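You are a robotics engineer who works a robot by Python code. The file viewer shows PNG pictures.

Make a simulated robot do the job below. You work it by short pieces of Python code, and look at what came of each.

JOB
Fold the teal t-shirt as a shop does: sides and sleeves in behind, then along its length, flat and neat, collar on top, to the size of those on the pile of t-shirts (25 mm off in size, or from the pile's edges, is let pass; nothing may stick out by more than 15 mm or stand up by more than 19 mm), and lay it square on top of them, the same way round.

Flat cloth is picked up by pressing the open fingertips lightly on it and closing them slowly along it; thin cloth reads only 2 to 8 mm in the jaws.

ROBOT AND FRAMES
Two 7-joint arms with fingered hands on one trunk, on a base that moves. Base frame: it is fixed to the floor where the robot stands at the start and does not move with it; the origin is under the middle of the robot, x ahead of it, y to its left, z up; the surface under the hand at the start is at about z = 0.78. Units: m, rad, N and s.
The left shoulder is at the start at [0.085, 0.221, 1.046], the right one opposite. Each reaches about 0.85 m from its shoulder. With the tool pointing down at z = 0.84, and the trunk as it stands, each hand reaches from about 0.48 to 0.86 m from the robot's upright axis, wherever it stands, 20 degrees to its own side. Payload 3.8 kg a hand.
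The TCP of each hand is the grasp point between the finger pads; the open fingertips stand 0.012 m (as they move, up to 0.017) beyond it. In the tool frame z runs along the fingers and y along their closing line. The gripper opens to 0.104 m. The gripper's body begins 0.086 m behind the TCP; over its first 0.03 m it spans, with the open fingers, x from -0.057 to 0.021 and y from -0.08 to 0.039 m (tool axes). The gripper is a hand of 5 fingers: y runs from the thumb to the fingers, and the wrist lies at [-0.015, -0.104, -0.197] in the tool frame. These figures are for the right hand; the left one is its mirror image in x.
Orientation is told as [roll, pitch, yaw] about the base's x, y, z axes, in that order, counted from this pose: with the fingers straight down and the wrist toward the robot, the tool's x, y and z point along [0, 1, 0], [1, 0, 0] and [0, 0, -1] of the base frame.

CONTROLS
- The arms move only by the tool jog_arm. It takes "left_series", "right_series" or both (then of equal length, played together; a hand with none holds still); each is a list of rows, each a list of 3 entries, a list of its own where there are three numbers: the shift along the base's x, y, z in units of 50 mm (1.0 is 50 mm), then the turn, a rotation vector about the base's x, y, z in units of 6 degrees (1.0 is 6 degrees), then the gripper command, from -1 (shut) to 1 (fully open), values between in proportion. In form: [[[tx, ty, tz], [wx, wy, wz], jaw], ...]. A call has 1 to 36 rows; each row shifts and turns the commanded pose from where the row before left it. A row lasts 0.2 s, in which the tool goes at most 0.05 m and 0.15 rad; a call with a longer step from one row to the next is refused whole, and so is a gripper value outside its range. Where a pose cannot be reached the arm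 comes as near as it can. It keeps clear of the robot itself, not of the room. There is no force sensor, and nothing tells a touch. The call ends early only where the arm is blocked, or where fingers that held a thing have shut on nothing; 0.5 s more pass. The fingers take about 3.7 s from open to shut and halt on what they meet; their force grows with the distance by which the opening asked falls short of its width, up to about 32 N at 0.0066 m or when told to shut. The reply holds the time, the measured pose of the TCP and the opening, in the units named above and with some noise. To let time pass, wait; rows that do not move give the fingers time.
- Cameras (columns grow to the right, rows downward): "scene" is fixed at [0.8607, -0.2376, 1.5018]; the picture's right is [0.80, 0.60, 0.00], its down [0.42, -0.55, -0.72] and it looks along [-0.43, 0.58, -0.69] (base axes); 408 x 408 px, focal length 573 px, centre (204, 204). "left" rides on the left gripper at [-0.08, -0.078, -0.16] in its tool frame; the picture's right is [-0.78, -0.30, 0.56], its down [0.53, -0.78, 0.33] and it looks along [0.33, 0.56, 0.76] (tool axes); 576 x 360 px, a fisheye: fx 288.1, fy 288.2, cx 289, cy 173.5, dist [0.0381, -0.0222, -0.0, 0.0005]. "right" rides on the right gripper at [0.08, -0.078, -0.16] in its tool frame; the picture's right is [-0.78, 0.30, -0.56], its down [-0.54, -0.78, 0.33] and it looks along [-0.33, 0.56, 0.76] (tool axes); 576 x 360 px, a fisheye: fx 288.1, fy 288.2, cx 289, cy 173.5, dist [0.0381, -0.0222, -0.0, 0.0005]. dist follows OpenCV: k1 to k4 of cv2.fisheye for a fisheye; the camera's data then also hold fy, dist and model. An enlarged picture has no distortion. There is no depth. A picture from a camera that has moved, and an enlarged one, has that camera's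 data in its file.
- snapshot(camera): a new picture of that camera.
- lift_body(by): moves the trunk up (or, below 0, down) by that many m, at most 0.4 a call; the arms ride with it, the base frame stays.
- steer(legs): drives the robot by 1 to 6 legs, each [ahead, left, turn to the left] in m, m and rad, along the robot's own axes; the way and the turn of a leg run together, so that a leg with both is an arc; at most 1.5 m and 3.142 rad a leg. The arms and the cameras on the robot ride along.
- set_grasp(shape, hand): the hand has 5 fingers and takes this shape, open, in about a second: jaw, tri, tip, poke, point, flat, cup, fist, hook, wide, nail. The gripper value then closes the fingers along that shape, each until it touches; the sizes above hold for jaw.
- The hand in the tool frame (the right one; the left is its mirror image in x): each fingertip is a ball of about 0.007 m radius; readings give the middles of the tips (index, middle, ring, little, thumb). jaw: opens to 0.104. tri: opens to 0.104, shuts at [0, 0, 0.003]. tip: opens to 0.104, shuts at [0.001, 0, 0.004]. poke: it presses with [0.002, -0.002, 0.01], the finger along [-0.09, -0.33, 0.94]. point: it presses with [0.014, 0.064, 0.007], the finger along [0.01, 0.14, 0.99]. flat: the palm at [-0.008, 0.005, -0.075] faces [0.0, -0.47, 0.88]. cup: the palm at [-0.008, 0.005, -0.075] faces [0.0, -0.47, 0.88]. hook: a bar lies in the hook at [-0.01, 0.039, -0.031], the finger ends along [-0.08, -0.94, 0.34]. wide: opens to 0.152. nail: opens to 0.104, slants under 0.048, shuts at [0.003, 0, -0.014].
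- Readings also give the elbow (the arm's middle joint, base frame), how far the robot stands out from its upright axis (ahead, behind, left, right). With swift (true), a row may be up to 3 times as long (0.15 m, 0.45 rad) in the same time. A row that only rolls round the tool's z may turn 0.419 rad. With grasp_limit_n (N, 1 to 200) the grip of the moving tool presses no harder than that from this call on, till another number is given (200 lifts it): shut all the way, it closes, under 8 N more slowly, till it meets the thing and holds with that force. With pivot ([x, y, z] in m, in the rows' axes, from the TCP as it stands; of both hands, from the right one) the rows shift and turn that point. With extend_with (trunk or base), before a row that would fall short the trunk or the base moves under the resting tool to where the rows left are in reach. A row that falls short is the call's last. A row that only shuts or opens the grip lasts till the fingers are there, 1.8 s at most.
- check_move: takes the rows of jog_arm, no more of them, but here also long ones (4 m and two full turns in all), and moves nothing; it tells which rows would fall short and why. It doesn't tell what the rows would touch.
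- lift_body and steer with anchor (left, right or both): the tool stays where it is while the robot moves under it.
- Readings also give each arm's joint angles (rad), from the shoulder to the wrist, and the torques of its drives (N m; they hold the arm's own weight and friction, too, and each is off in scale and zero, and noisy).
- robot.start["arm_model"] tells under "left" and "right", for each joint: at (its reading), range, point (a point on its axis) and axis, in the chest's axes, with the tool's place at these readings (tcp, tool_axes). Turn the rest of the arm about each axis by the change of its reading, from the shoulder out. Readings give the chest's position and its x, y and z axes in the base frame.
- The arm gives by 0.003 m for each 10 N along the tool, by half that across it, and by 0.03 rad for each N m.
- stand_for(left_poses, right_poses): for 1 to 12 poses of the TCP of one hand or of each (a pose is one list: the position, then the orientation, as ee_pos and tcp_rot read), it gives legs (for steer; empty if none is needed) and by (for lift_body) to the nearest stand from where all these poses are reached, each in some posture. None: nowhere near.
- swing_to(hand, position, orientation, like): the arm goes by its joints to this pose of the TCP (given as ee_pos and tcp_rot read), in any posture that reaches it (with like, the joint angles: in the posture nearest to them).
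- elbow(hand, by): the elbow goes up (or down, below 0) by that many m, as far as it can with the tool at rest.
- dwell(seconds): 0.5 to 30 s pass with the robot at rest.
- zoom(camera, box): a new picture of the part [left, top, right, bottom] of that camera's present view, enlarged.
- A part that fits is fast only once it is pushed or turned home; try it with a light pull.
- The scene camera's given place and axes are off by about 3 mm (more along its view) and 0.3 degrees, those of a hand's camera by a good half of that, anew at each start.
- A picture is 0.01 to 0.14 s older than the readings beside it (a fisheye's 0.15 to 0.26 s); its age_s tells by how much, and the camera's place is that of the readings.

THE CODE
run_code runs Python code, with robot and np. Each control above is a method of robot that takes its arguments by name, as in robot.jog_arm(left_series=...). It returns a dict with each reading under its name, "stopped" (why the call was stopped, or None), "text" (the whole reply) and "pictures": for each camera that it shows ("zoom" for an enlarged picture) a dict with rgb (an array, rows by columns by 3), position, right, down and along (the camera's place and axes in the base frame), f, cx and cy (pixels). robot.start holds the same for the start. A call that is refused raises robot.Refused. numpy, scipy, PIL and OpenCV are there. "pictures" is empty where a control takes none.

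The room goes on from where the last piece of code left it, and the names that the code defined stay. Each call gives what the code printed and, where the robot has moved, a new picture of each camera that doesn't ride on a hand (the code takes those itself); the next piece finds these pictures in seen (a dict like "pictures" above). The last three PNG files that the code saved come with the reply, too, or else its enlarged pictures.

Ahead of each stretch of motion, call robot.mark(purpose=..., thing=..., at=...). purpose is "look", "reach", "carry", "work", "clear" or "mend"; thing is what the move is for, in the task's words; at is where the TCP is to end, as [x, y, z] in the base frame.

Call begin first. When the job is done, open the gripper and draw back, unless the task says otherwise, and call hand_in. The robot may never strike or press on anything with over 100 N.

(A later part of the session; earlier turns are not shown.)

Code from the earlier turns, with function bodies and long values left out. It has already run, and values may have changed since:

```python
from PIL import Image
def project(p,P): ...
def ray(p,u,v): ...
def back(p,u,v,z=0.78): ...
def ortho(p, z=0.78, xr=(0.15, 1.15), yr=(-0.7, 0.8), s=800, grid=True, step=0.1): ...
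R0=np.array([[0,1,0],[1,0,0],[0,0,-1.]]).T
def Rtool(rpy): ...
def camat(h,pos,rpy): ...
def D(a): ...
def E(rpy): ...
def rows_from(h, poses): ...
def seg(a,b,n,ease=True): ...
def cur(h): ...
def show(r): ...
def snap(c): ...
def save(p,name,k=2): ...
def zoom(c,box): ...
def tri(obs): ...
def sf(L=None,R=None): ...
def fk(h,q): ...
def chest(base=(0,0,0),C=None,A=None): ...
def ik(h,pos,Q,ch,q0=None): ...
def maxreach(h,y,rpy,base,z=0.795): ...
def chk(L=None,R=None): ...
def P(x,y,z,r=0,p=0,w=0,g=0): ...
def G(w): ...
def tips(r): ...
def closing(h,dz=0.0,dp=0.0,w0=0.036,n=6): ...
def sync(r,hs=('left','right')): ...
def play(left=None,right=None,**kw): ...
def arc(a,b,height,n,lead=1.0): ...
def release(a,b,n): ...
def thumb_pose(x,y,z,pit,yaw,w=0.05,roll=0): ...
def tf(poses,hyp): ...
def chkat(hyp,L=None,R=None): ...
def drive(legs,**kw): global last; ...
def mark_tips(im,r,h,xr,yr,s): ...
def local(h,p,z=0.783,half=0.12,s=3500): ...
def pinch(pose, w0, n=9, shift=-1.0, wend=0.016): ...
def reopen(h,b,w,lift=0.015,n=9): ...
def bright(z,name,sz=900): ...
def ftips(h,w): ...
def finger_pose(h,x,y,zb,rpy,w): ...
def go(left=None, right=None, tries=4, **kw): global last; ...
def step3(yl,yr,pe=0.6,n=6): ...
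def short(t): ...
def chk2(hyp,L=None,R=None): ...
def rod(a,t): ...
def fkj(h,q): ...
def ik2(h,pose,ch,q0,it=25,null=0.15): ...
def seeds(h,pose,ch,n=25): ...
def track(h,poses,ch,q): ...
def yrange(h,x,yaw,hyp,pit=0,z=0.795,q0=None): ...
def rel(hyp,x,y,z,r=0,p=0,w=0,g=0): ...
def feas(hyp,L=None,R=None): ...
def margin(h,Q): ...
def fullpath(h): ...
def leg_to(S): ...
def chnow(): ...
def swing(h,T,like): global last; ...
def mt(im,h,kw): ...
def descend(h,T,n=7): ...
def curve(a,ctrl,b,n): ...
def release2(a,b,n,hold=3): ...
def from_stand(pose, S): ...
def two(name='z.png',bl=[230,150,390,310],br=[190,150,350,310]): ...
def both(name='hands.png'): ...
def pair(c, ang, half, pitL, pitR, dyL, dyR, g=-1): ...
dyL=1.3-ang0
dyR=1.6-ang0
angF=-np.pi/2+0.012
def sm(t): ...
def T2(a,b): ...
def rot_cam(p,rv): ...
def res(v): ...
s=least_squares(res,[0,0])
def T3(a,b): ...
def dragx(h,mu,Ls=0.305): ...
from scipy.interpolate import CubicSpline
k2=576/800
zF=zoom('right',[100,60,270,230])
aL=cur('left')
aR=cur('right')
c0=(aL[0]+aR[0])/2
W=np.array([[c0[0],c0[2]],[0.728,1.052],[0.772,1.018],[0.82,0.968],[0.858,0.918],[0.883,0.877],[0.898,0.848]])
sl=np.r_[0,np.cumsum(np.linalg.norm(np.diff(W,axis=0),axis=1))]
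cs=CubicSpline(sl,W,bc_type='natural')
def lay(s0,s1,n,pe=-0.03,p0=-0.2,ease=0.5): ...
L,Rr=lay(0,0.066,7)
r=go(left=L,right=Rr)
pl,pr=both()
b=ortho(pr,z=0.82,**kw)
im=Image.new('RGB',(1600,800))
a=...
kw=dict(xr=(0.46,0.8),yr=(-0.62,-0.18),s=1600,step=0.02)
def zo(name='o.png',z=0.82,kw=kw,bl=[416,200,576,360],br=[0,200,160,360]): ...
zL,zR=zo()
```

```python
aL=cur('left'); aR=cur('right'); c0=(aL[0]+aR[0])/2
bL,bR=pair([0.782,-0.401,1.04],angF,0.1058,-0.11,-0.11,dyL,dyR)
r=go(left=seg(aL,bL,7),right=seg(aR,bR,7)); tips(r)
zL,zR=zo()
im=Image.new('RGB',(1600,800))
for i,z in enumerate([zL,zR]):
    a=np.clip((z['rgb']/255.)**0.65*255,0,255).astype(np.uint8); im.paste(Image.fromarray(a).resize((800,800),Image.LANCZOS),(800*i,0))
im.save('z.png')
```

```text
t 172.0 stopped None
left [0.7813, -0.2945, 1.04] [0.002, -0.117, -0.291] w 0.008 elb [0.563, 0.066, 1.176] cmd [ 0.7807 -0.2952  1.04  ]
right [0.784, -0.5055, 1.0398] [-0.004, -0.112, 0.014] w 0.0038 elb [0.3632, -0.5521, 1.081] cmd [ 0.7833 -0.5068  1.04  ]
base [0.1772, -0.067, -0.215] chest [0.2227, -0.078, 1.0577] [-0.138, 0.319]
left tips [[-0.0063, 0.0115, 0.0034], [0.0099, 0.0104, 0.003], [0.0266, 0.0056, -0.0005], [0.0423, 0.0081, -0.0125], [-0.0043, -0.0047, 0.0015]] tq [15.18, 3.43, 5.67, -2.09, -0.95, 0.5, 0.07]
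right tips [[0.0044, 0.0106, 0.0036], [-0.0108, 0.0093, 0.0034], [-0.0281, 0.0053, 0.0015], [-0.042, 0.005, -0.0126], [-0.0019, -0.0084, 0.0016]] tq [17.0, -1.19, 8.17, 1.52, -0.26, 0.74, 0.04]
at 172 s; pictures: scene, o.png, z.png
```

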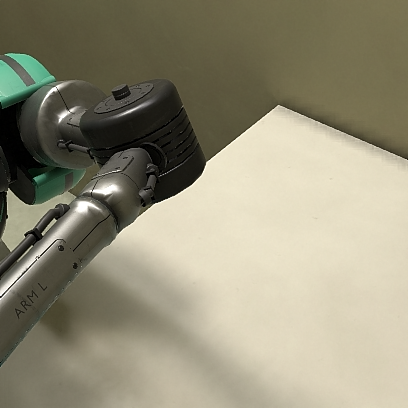

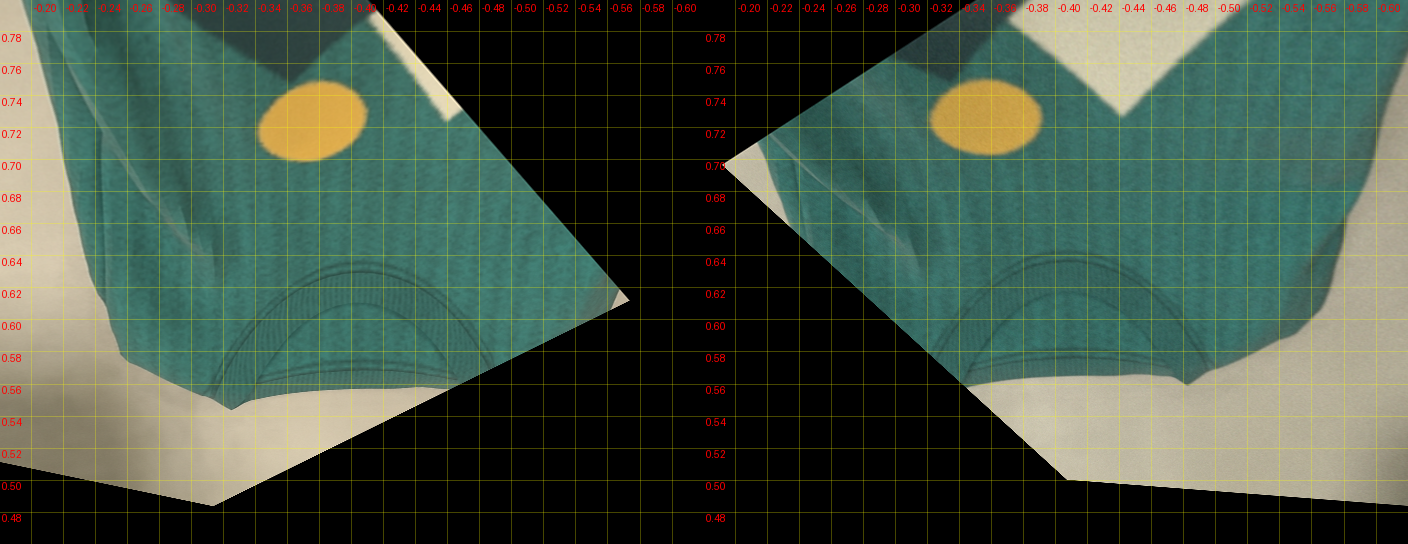

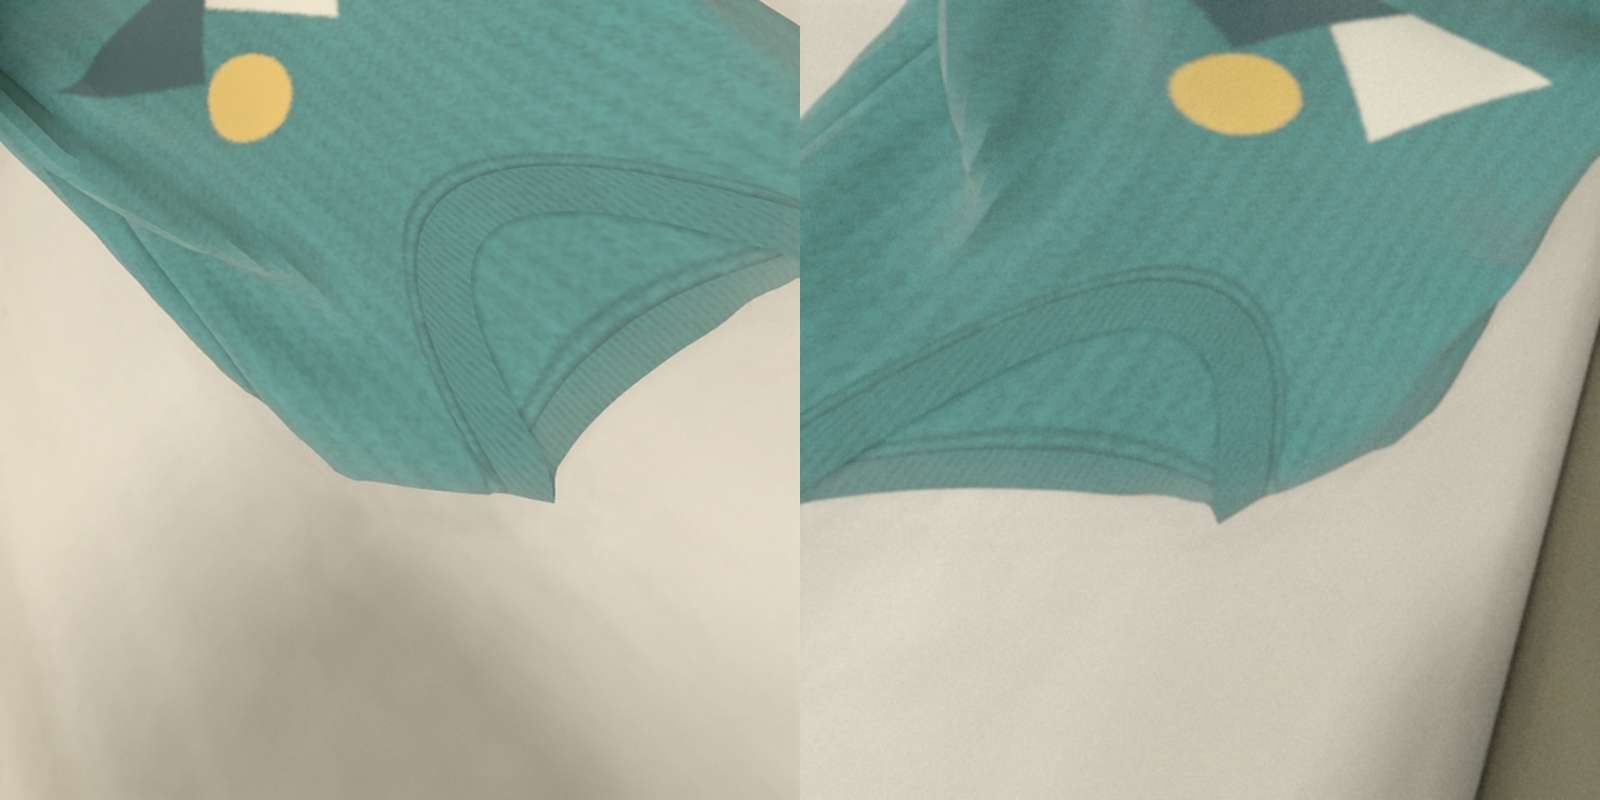

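```python
A=rot_cam(zL,[s.x[0],s.x[1],0]); B=rot_cam(zR,[-s.x[0],-s.x[1],0])
def T3(a,b): return tri([(A,a[0]*k2,a[1]*k2),(B,b[0]*k2,b[1]*k2)])
for n,ab in {'white apex':((337,17),(572,142)),'dark apex':((203,83),(435,44)),'sun':((250,98),(435,94)),'junction L':((520,412),(45,463)),'junction R':((755,243),(415,478))}.items(): print(n,T3(*ab))
zL2=zoom('left',[476,260,576,360]); zR2=zoom('right',[0,280,80,360])
im=Image.new('RGB',(1600,800))
for i,z in enumerate([zL2,zR2]):
    a=np.clip((z['rgb']/255.)**0.65*255,0,255).astype(np.uint8); im.paste(Image.fromarray(a).resize((800,800),Image.LANCZOS),(800*i,0))
im.save('z.png')
pl,pr=both()
```

```text
white apex (array([ 0.7158, -0.4374,  0.8969]), [0.0017, 0.0017])
dark apex (array([ 0.7289, -0.3582,  0.9268]), [0.0021, 0.0021])
sun (array([ 0.7119, -0.37  ,  0.9102]), [0.0019, 0.0019])
junction L (array([ 0.5728, -0.3463,  0.8423]), [0.0007, 0.0007])
junction R (array([ 0.5721, -0.4655,  0.8265]), [0.0, 0.0])
at 176 s; pictures: z.png, hands.png
```

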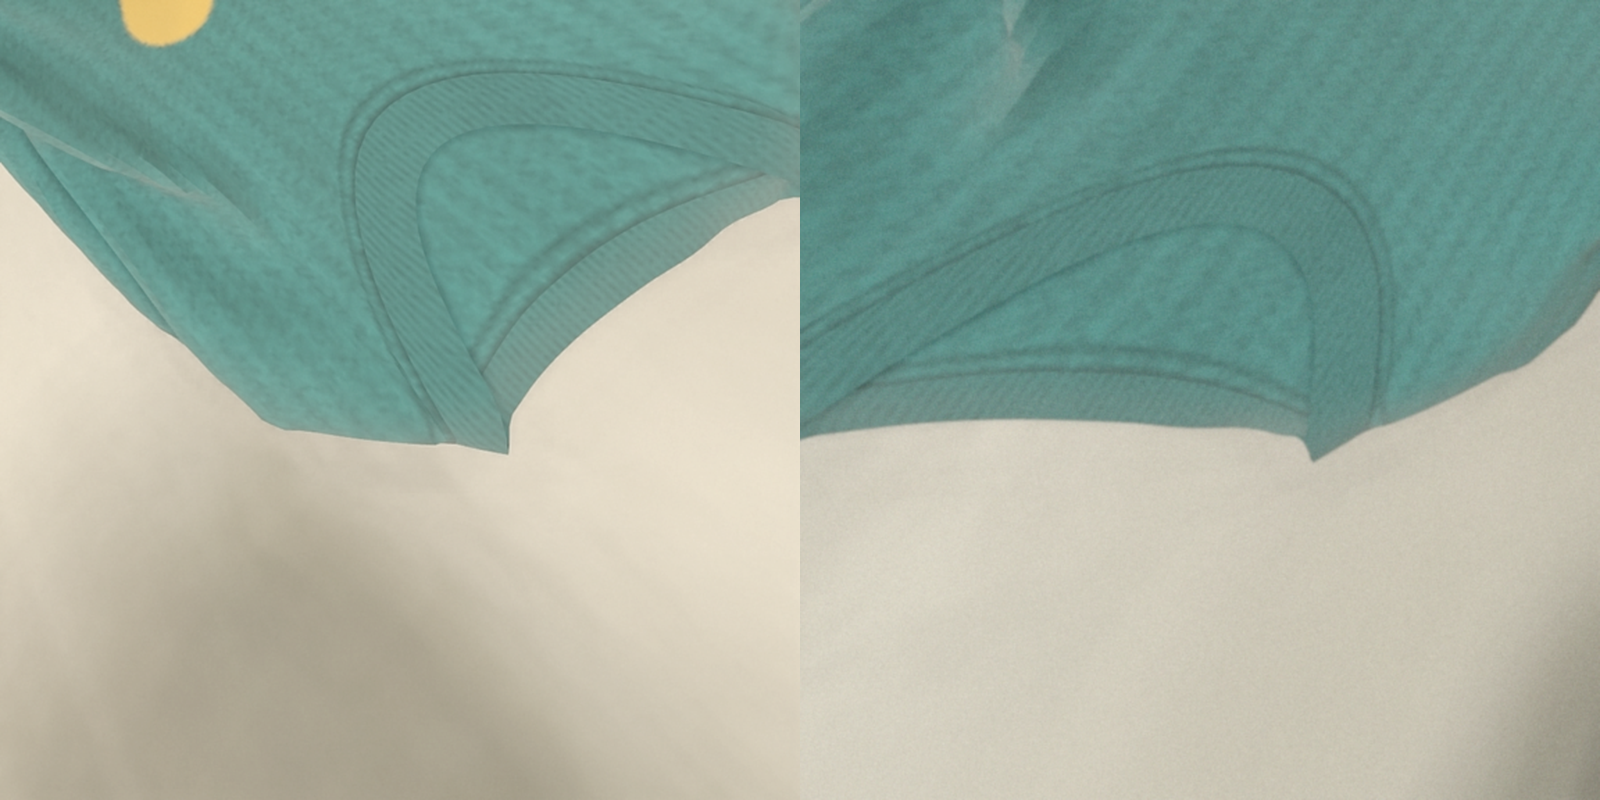

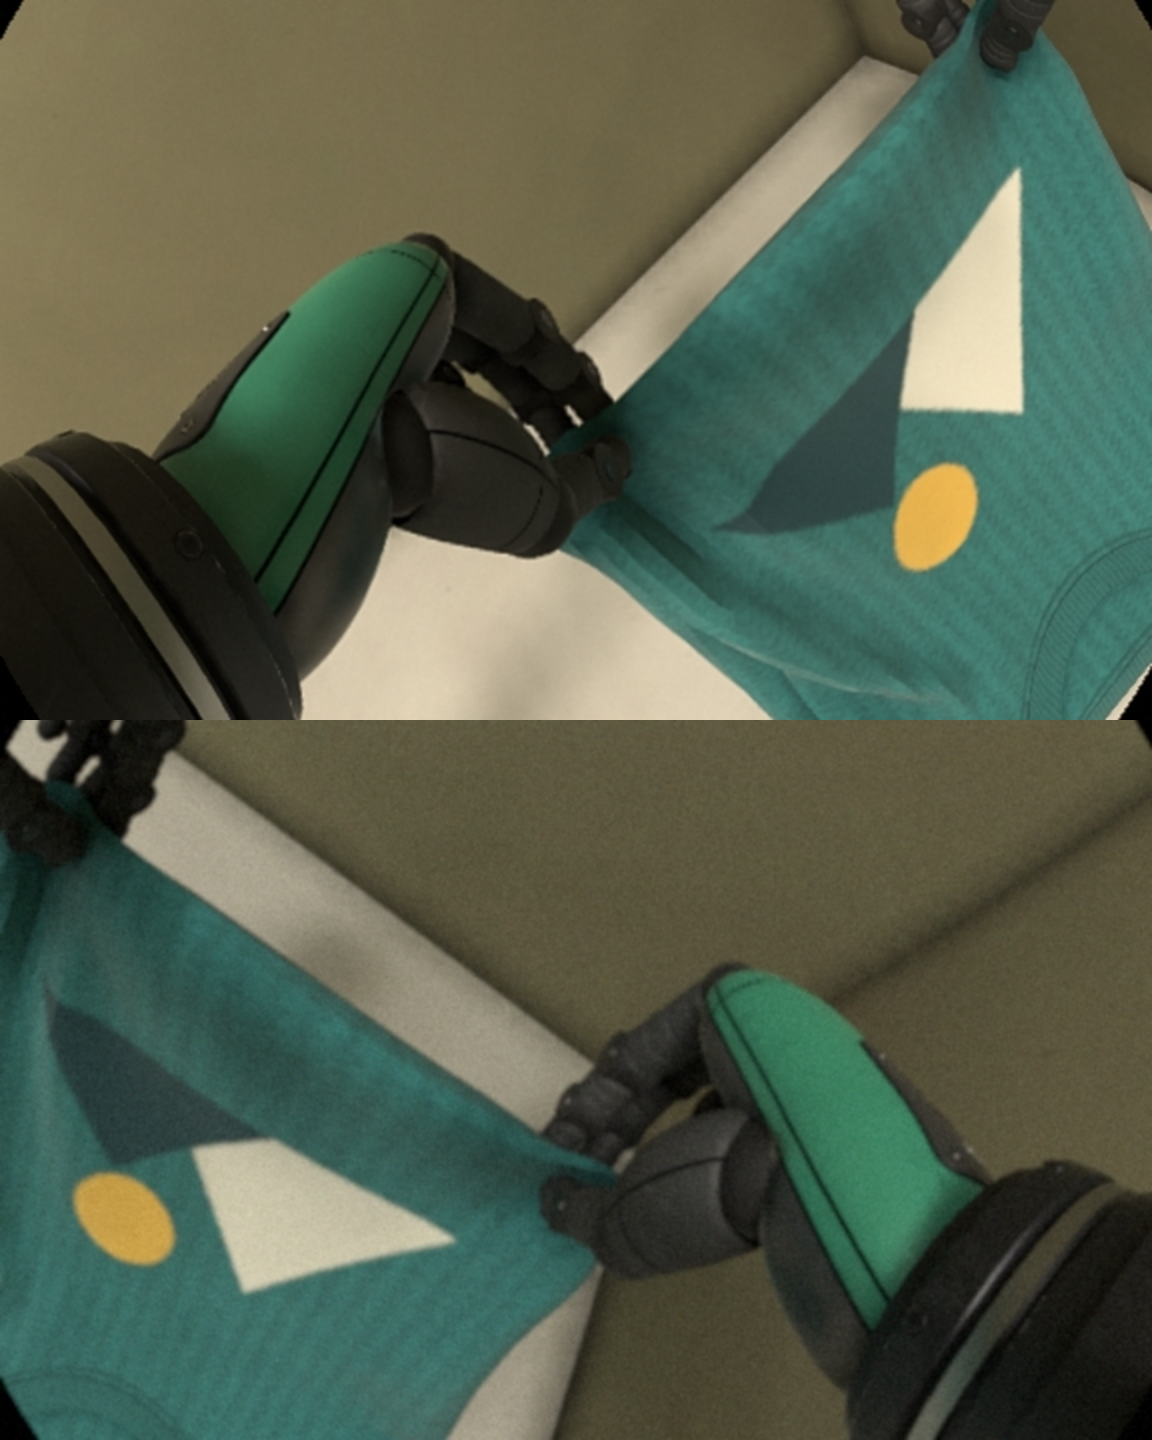

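```python
aL=cur('left'); aR=cur('right'); c0=(aL[0]+aR[0])/2
W=np.array([[c0[0],c0[2]],[0.806,1.027],[0.839,0.985],[0.868,0.935],[0.887,0.888],[0.896,0.858]])
sl=np.r_[0,np.cumsum(np.linalg.norm(np.diff(W,axis=0),axis=1))]; cs=CubicSpline(sl,W,bc_type='natural'); print(sl)
L,Rr=lay(0,sl[-1],15,pe=-0.02,p0=-0.11); print(chk(L,Rr))
r=go(left=L,right=Rr); tips(r)
pl,pr=both()
zl,zr=two('z0.png',bl=[200,120,440,360],br=[140,120,380,360])
kw=dict(xr=(0.55,1.0),yr=(-0.62,-0.18),s=1600,step=0.02)
zL,zR=zo(z=0.84,kw=kw,bl=[376,160,576,360],br=[0,160,200,360])
```

```text
[0.     0.0273 0.0807 0.1385 0.1892 0.2205]
every row is in reach
t 181.6 stopped None
left [0.8953, -0.2929, 0.8587] [-0.005, -0.023, -0.291] w 0.0078 elb [0.5628, -0.0118, 1.0549] cmd [ 0.8947 -0.2942  0.858 ]
right [0.8975, -0.5049, 0.8584] [-0.002, -0.022, 0.009] w 0.0038 elb [0.4678, -0.4461, 1.0359] cmd [ 0.8973 -0.5058  0.858 ]
base [0.1773, -0.067, -0.215] chest [0.2221, -0.0776, 1.0586] [-0.138, 0.319]
left tips [[-0.0063, 0.0115, 0.0034], [0.0099, 0.0104, 0.003], [0.0266, 0.0056, -0.0005], [0.0423, 0.0081, -0.0125], [-0.0043, -0.0047, 0.0015]] tq [17.16, 1.18, 2.55, 0.06, -0.57, 0.62, 0.06]
right tips [[0.0044, 0.0106, 0.0036], [-0.0108, 0.0093, 0.0034], [-0.0281, 0.0053, 0.0015], [-0.042, 0.005, -0.0126], [-0.0019, -0.0084, 0.0016]] tq [20.84, 0.41, 4.48, 2.97, -0.03, 0.65, 0.06]
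at 182 s; pictures: scene, hands.png, z0.png, o.png
```

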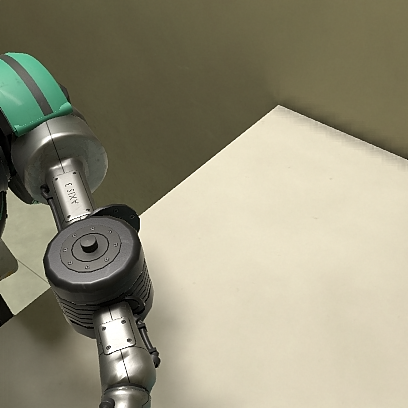

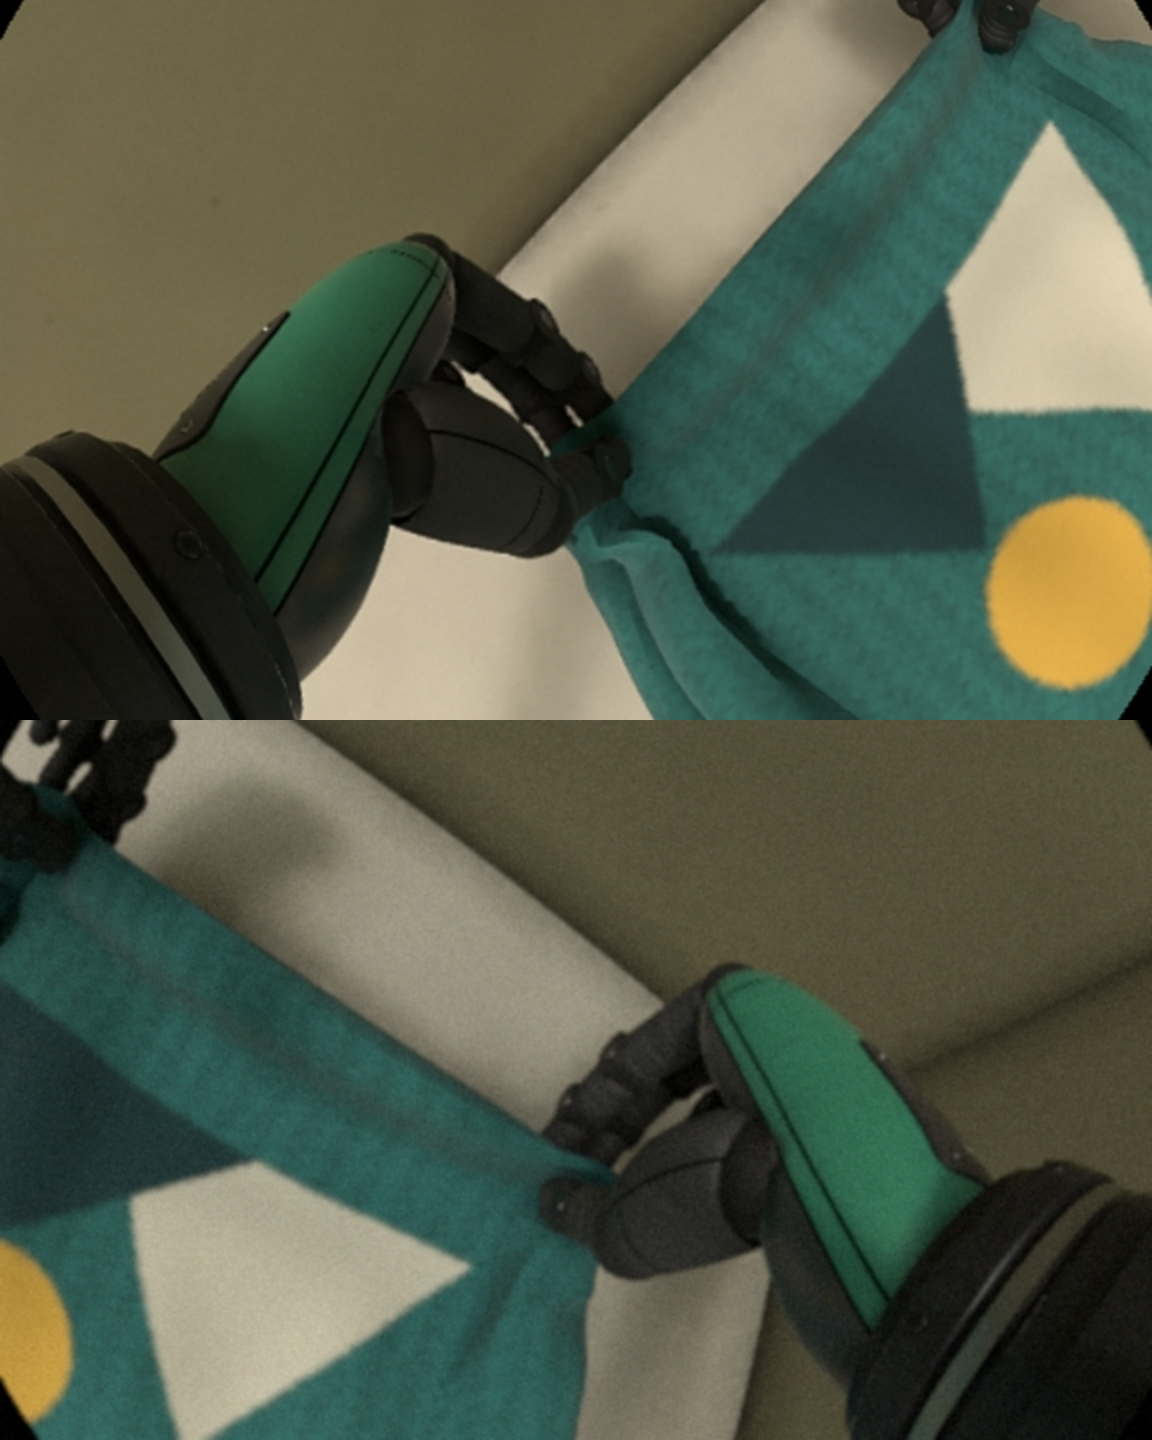

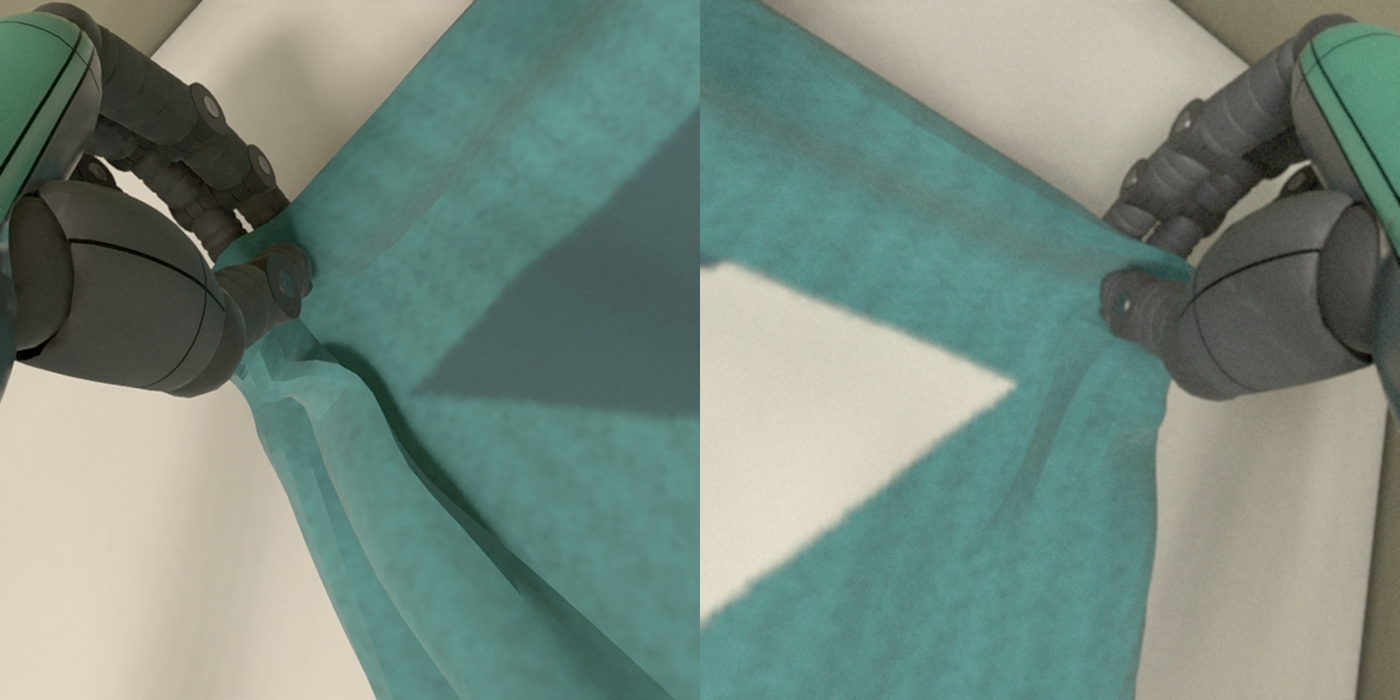

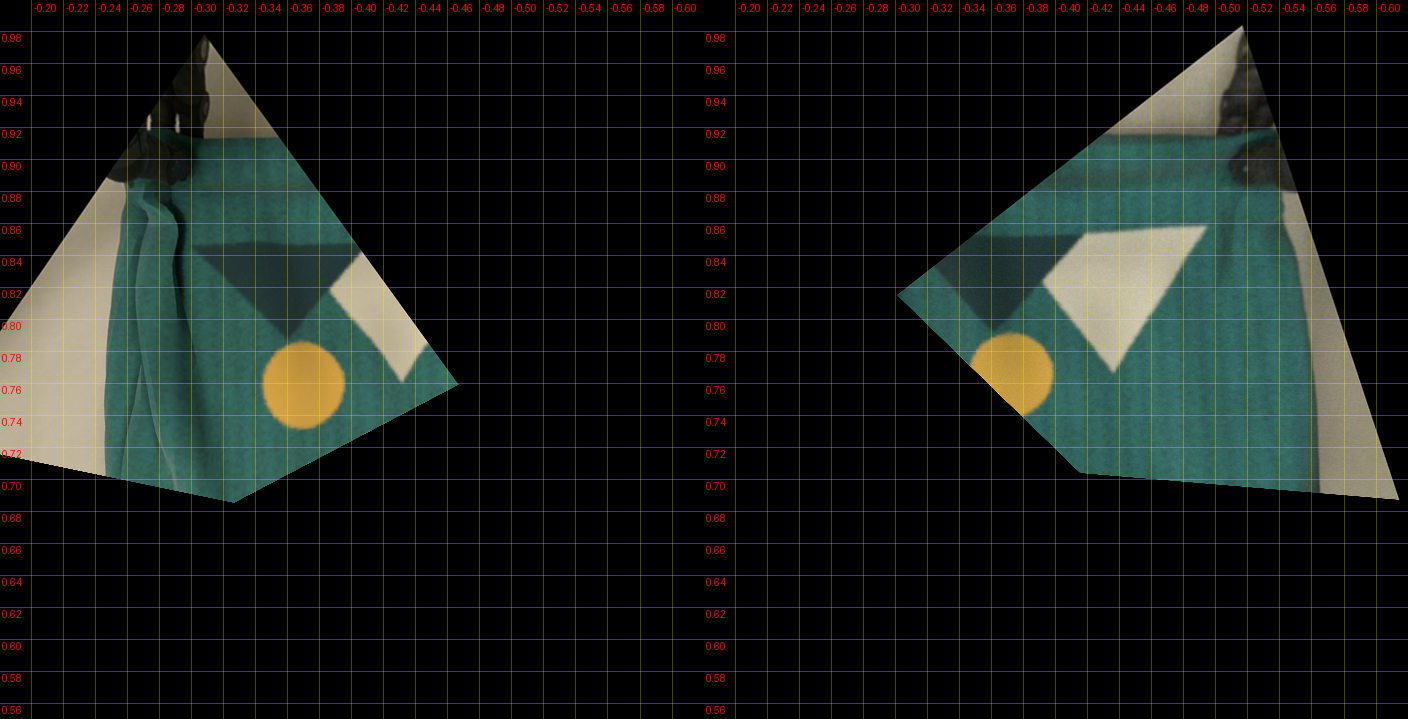

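```python
aL=cur('left'); aR=cur('right')
def thumb_at(pose,w):
    return pose[0]+pose[1].as_matrix()@R0@np.array([0,-(w/2+0.007),0.003])
tL=thumb_at(aL,0.004); tR=thumb_at(aR,0.004); print(tL,tR)
yL=angF+dyL; yR=angF+dyR
L=[];Rr=[]
prof=[(0.003,0.853,-0.04,None),(0.005,0.851,-0.07,0.016),(0.006,0.851,-0.11,0.022),(0.008,0.851,-0.16,0.028),(0.011,0.851,-0.21,0.034),(0.015,0.851,-0.26,0.038),(0.019,0.851,-0.3,0.04)]
for dx,z,pt,w in prof:
    ww=0.004 if w is None else w
    a=thumb_pose(tL[0]+dx,tL[1],z,pt,yL,ww); b=thumb_pose(tR[0]+dx,tR[1],z,pt,yR,ww)
    if w is None: a=(a[0],a[1],-1); b=(b[0],b[1],-1)
    L.append(a); Rr.append(b)
print([np.round(a[0],3) for a in L]); print(chk(L,Rr))
robot.mark(purpose='clear',thing='folded teal t-shirt',at=[float(v) for v in Rr[-1][0]])
r=go(left=L,right=Rr); tips(r)
pl,pr=both()
zl,zr=two('z0.png',bl=[200,120,440,360],br=[140,120,380,360])
```

```text
[ 0.8862 -0.2917  0.8548] [ 0.8883 -0.5059  0.8548]
[array([ 0.898, -0.294,  0.856]), array([ 0.905, -0.296,  0.855]), array([ 0.909, -0.297,  0.856]), array([ 0.914, -0.297,  0.857]), array([ 0.919, -0.298,  0.859]), array([ 0.925, -0.299,  0.861]), array([ 0.929, -0.299,  0.862])]
every row is in reach
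t 183.5 stopped None
left [0.9294, -0.298, 0.8621] [-0.004, -0.305, -0.29] w 0.0386 elb [0.58, 0.022, 1.0421] cmd [ 0.929  -0.2988  0.8618]
right [0.9327, -0.5047, 0.8624] [0.0, -0.295, 0.01] w 0.0364 elb [0.45, -0.472, 1.0149] cmd [ 0.9322 -0.5056  0.8618]
base [0.1773, -0.067, -0.215] chest [0.2224, -0.0776, 1.0583] [-0.138, 0.319]
left tips [[-0.0058, 0.0272, 0.0037], [0.0105, 0.0264, 0.0044], [0.0279, 0.0284, -0.0004], [0.0431, 0.0297, -0.0118], [0.0003, -0.0281, 0.0035]] tq [17.64, 0.43, 4.2, -0.21, -0.67, 0.65, 0.06]
right tips [[0.0065, 0.0267, 0.0037], [-0.0113, 0.0264, 0.0036], [-0.0279, 0.028, 0.0001], [-0.0439, 0.0298, -0.0115], [0.0001, -0.0282, 0.0027]] tq [20.66, -0.17, 5.94, 2.73, 0.08, 0.81, 0.03]
at 183 s; pictures: scene, hands.png, z0.png
```

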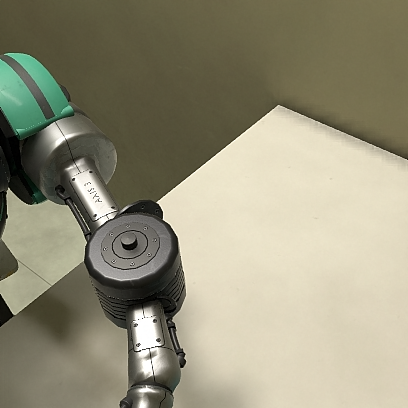

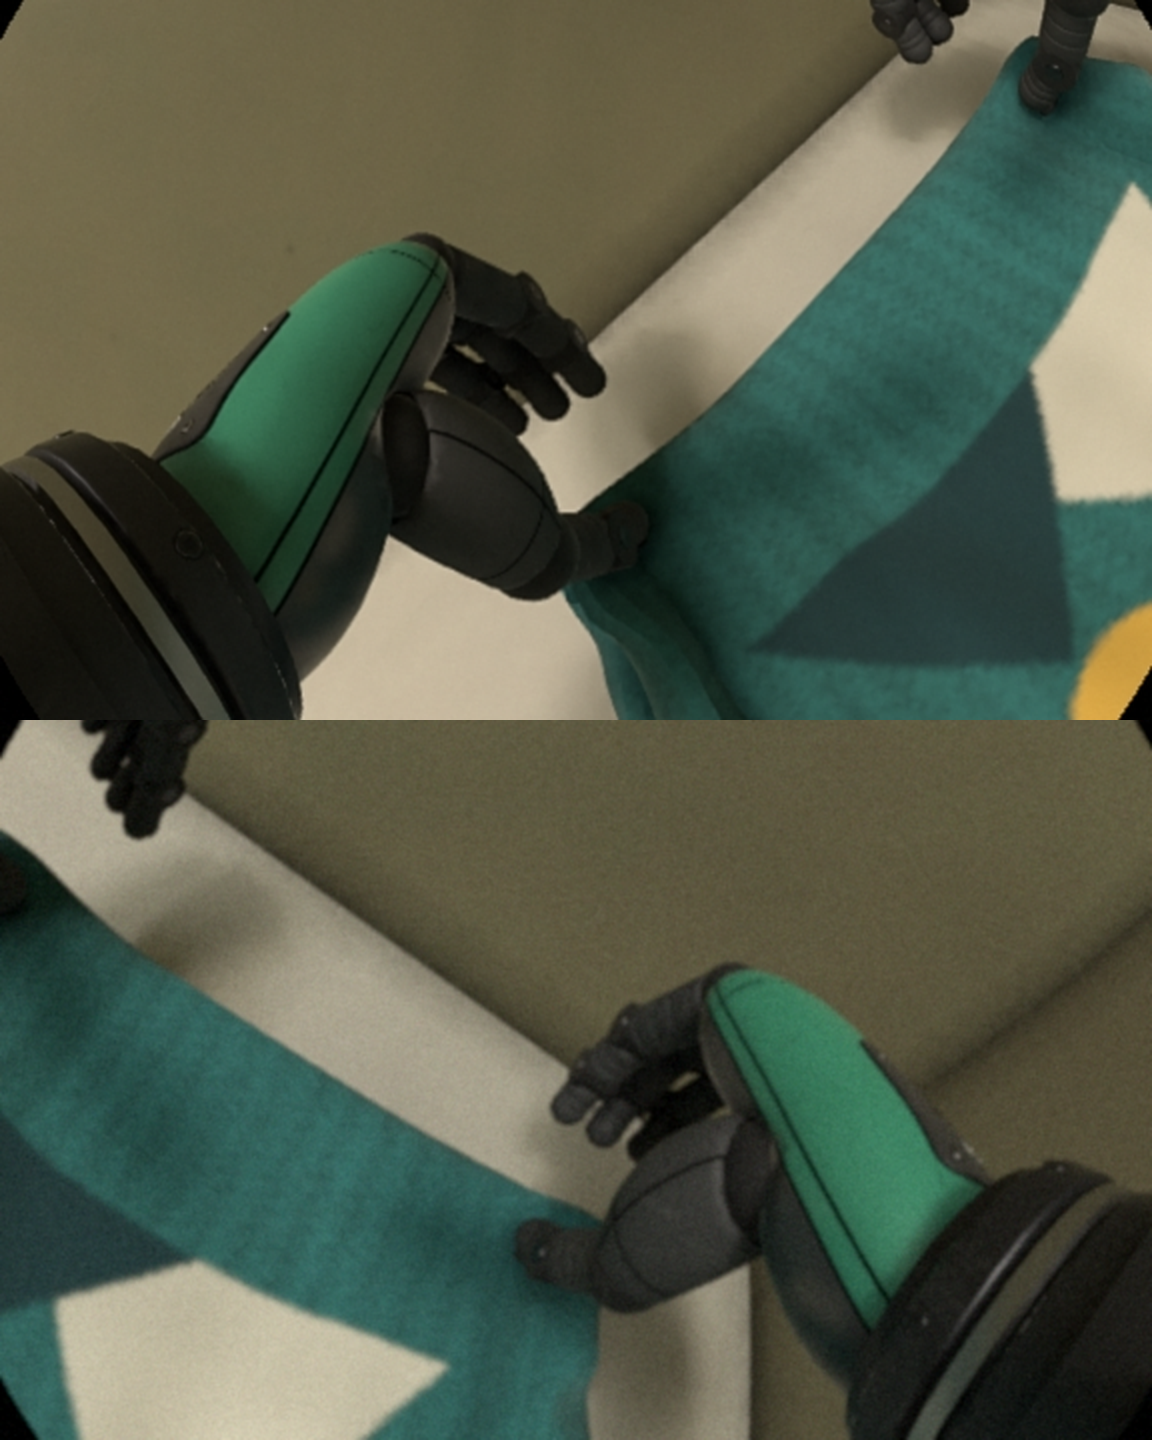

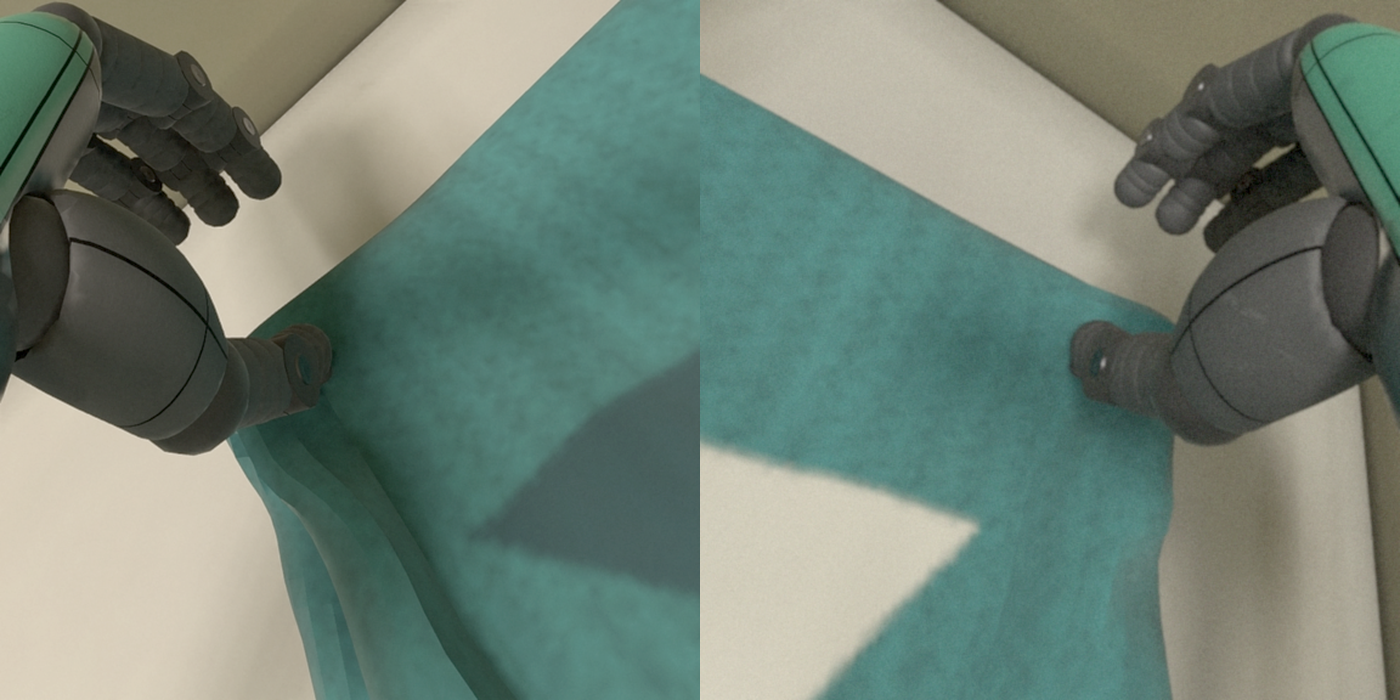

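```python
L=[];Rr=[]
for dx,z,pt in [(0.024,0.8495,-0.33),(0.030,0.847,-0.37),(0.035,0.845,-0.41),(0.039,0.8435,-0.44),(0.040,0.843,-0.45)]:
    L.append(thumb_pose(tL[0]+dx,tL[1]+0.1*(dx-0.019),z,pt,yL,0.04)); Rr.append(thumb_pose(tR[0]+dx,tR[1]-0.1*(dx-0.019),z,pt,yR,0.04))
print(chk(L,Rr))
VL=P(0.64,-0.20,1.04,0,-0.1,-0.25,G(0.05)); VR=P(0.66,-0.53,1.04,0,-0.1,0.05,G(0.05))
L2=curve(L[-1],L[-1][0]+[0,0,0.12],VL,14); R2=curve(Rr[-1],Rr[-1][0]+[0,0,0.12],VR,14)
print(chk(L+L2,Rr+R2))
```

```text
every row is in reach
every row is in reach
at 183 s; pictures: scene
```

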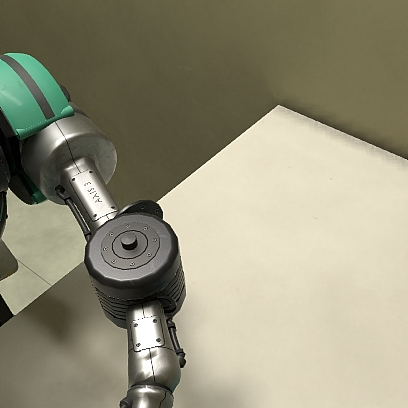

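```python
VR=P(0.675,-0.51,1.04,0,-0.06,0.03,G(0.05)); VL=P(0.65,-0.20,1.04,0,-0.08,-0.2,G(0.05))
L2=curve(L[-1],L[-1][0]+[0,0,0.12],VL,14); R2=curve(Rr[-1],Rr[-1][0]+[0,0,0.12],VR,14)
robot.mark(purpose='work',thing='fold edge of the teal t-shirt',at=[float(v) for v in Rr[-1][0]])
r=go(left=L,right=Rr); tips(r)
zl,zr=two('z0.png',bl=[200,120,440,360],br=[140,120,380,360])
robot.mark(purpose='clear',thing='folded teal t-shirt',at=[float(v) for v in VR[0]])
r=go(left=L2,right=R2)
pl,pr=both()
kw=dict(xr=(0.52,1.0),yr=(-0.62,-0.18),s=1600,step=0.02)
zL,zR=zo(z=0.84,kw=kw,bl=[270,60,570,360],br=[0,60,300,360])
```

```text
t 184.9 stopped None
left [0.9486, -0.2952, 0.8574] [-0.004, -0.45, -0.288] w 0.0388 elb [0.583, 0.0319, 1.0271] cmd [ 0.9482 -0.2961  0.8574]
right [0.952, -0.5068, 0.8578] [0.002, -0.449, 0.012] w 0.038 elb [0.4471, -0.4711, 0.9979] cmd [ 0.9513 -0.5077  0.8574]
base [0.1772, -0.067, -0.215] chest [0.2222, -0.0779, 1.0581] [-0.138, 0.319]
left tips [[-0.0058, 0.0272, 0.0037], [0.0105, 0.0264, 0.0044], [0.0279, 0.0284, -0.0004], [0.0431, 0.0297, -0.0118], [0.0003, -0.0281, 0.0035]] tq [17.08, -0.92, 4.57, 0.35, -0.63, 0.4, 0.07]
right tips [[0.0065, 0.0267, 0.0037], [-0.0113, 0.0264, 0.0036], [-0.0279, 0.028, 0.0001], [-0.0439, 0.0298, -0.0115], [0.0003, -0.0291, 0.0026]] tq [19.97, 0.12, 5.87, 3.11, 0.12, 0.95, 0.03]
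t 188.2 stopped None
left [0.6502, -0.1984, 1.04] [0.003, -0.085, -0.197] w 0.0488 elb [0.5838, 0.154, 1.1422] cmd [ 0.65 -0.2   1.04]
right [0.6744, -0.5095, 1.0403] [-0.002, -0.061, 0.028] w 0.0472 elb [0.277, -0.587, 1.0732] cmd [ 0.675 -0.51   1.04 ]
base [0.1772, -0.067, -0.215] chest [0.2223, -0.0779, 1.0576] [-0.138, 0.319]
at 188 s; pictures: scene, z0.png, hands.png, o.png
```

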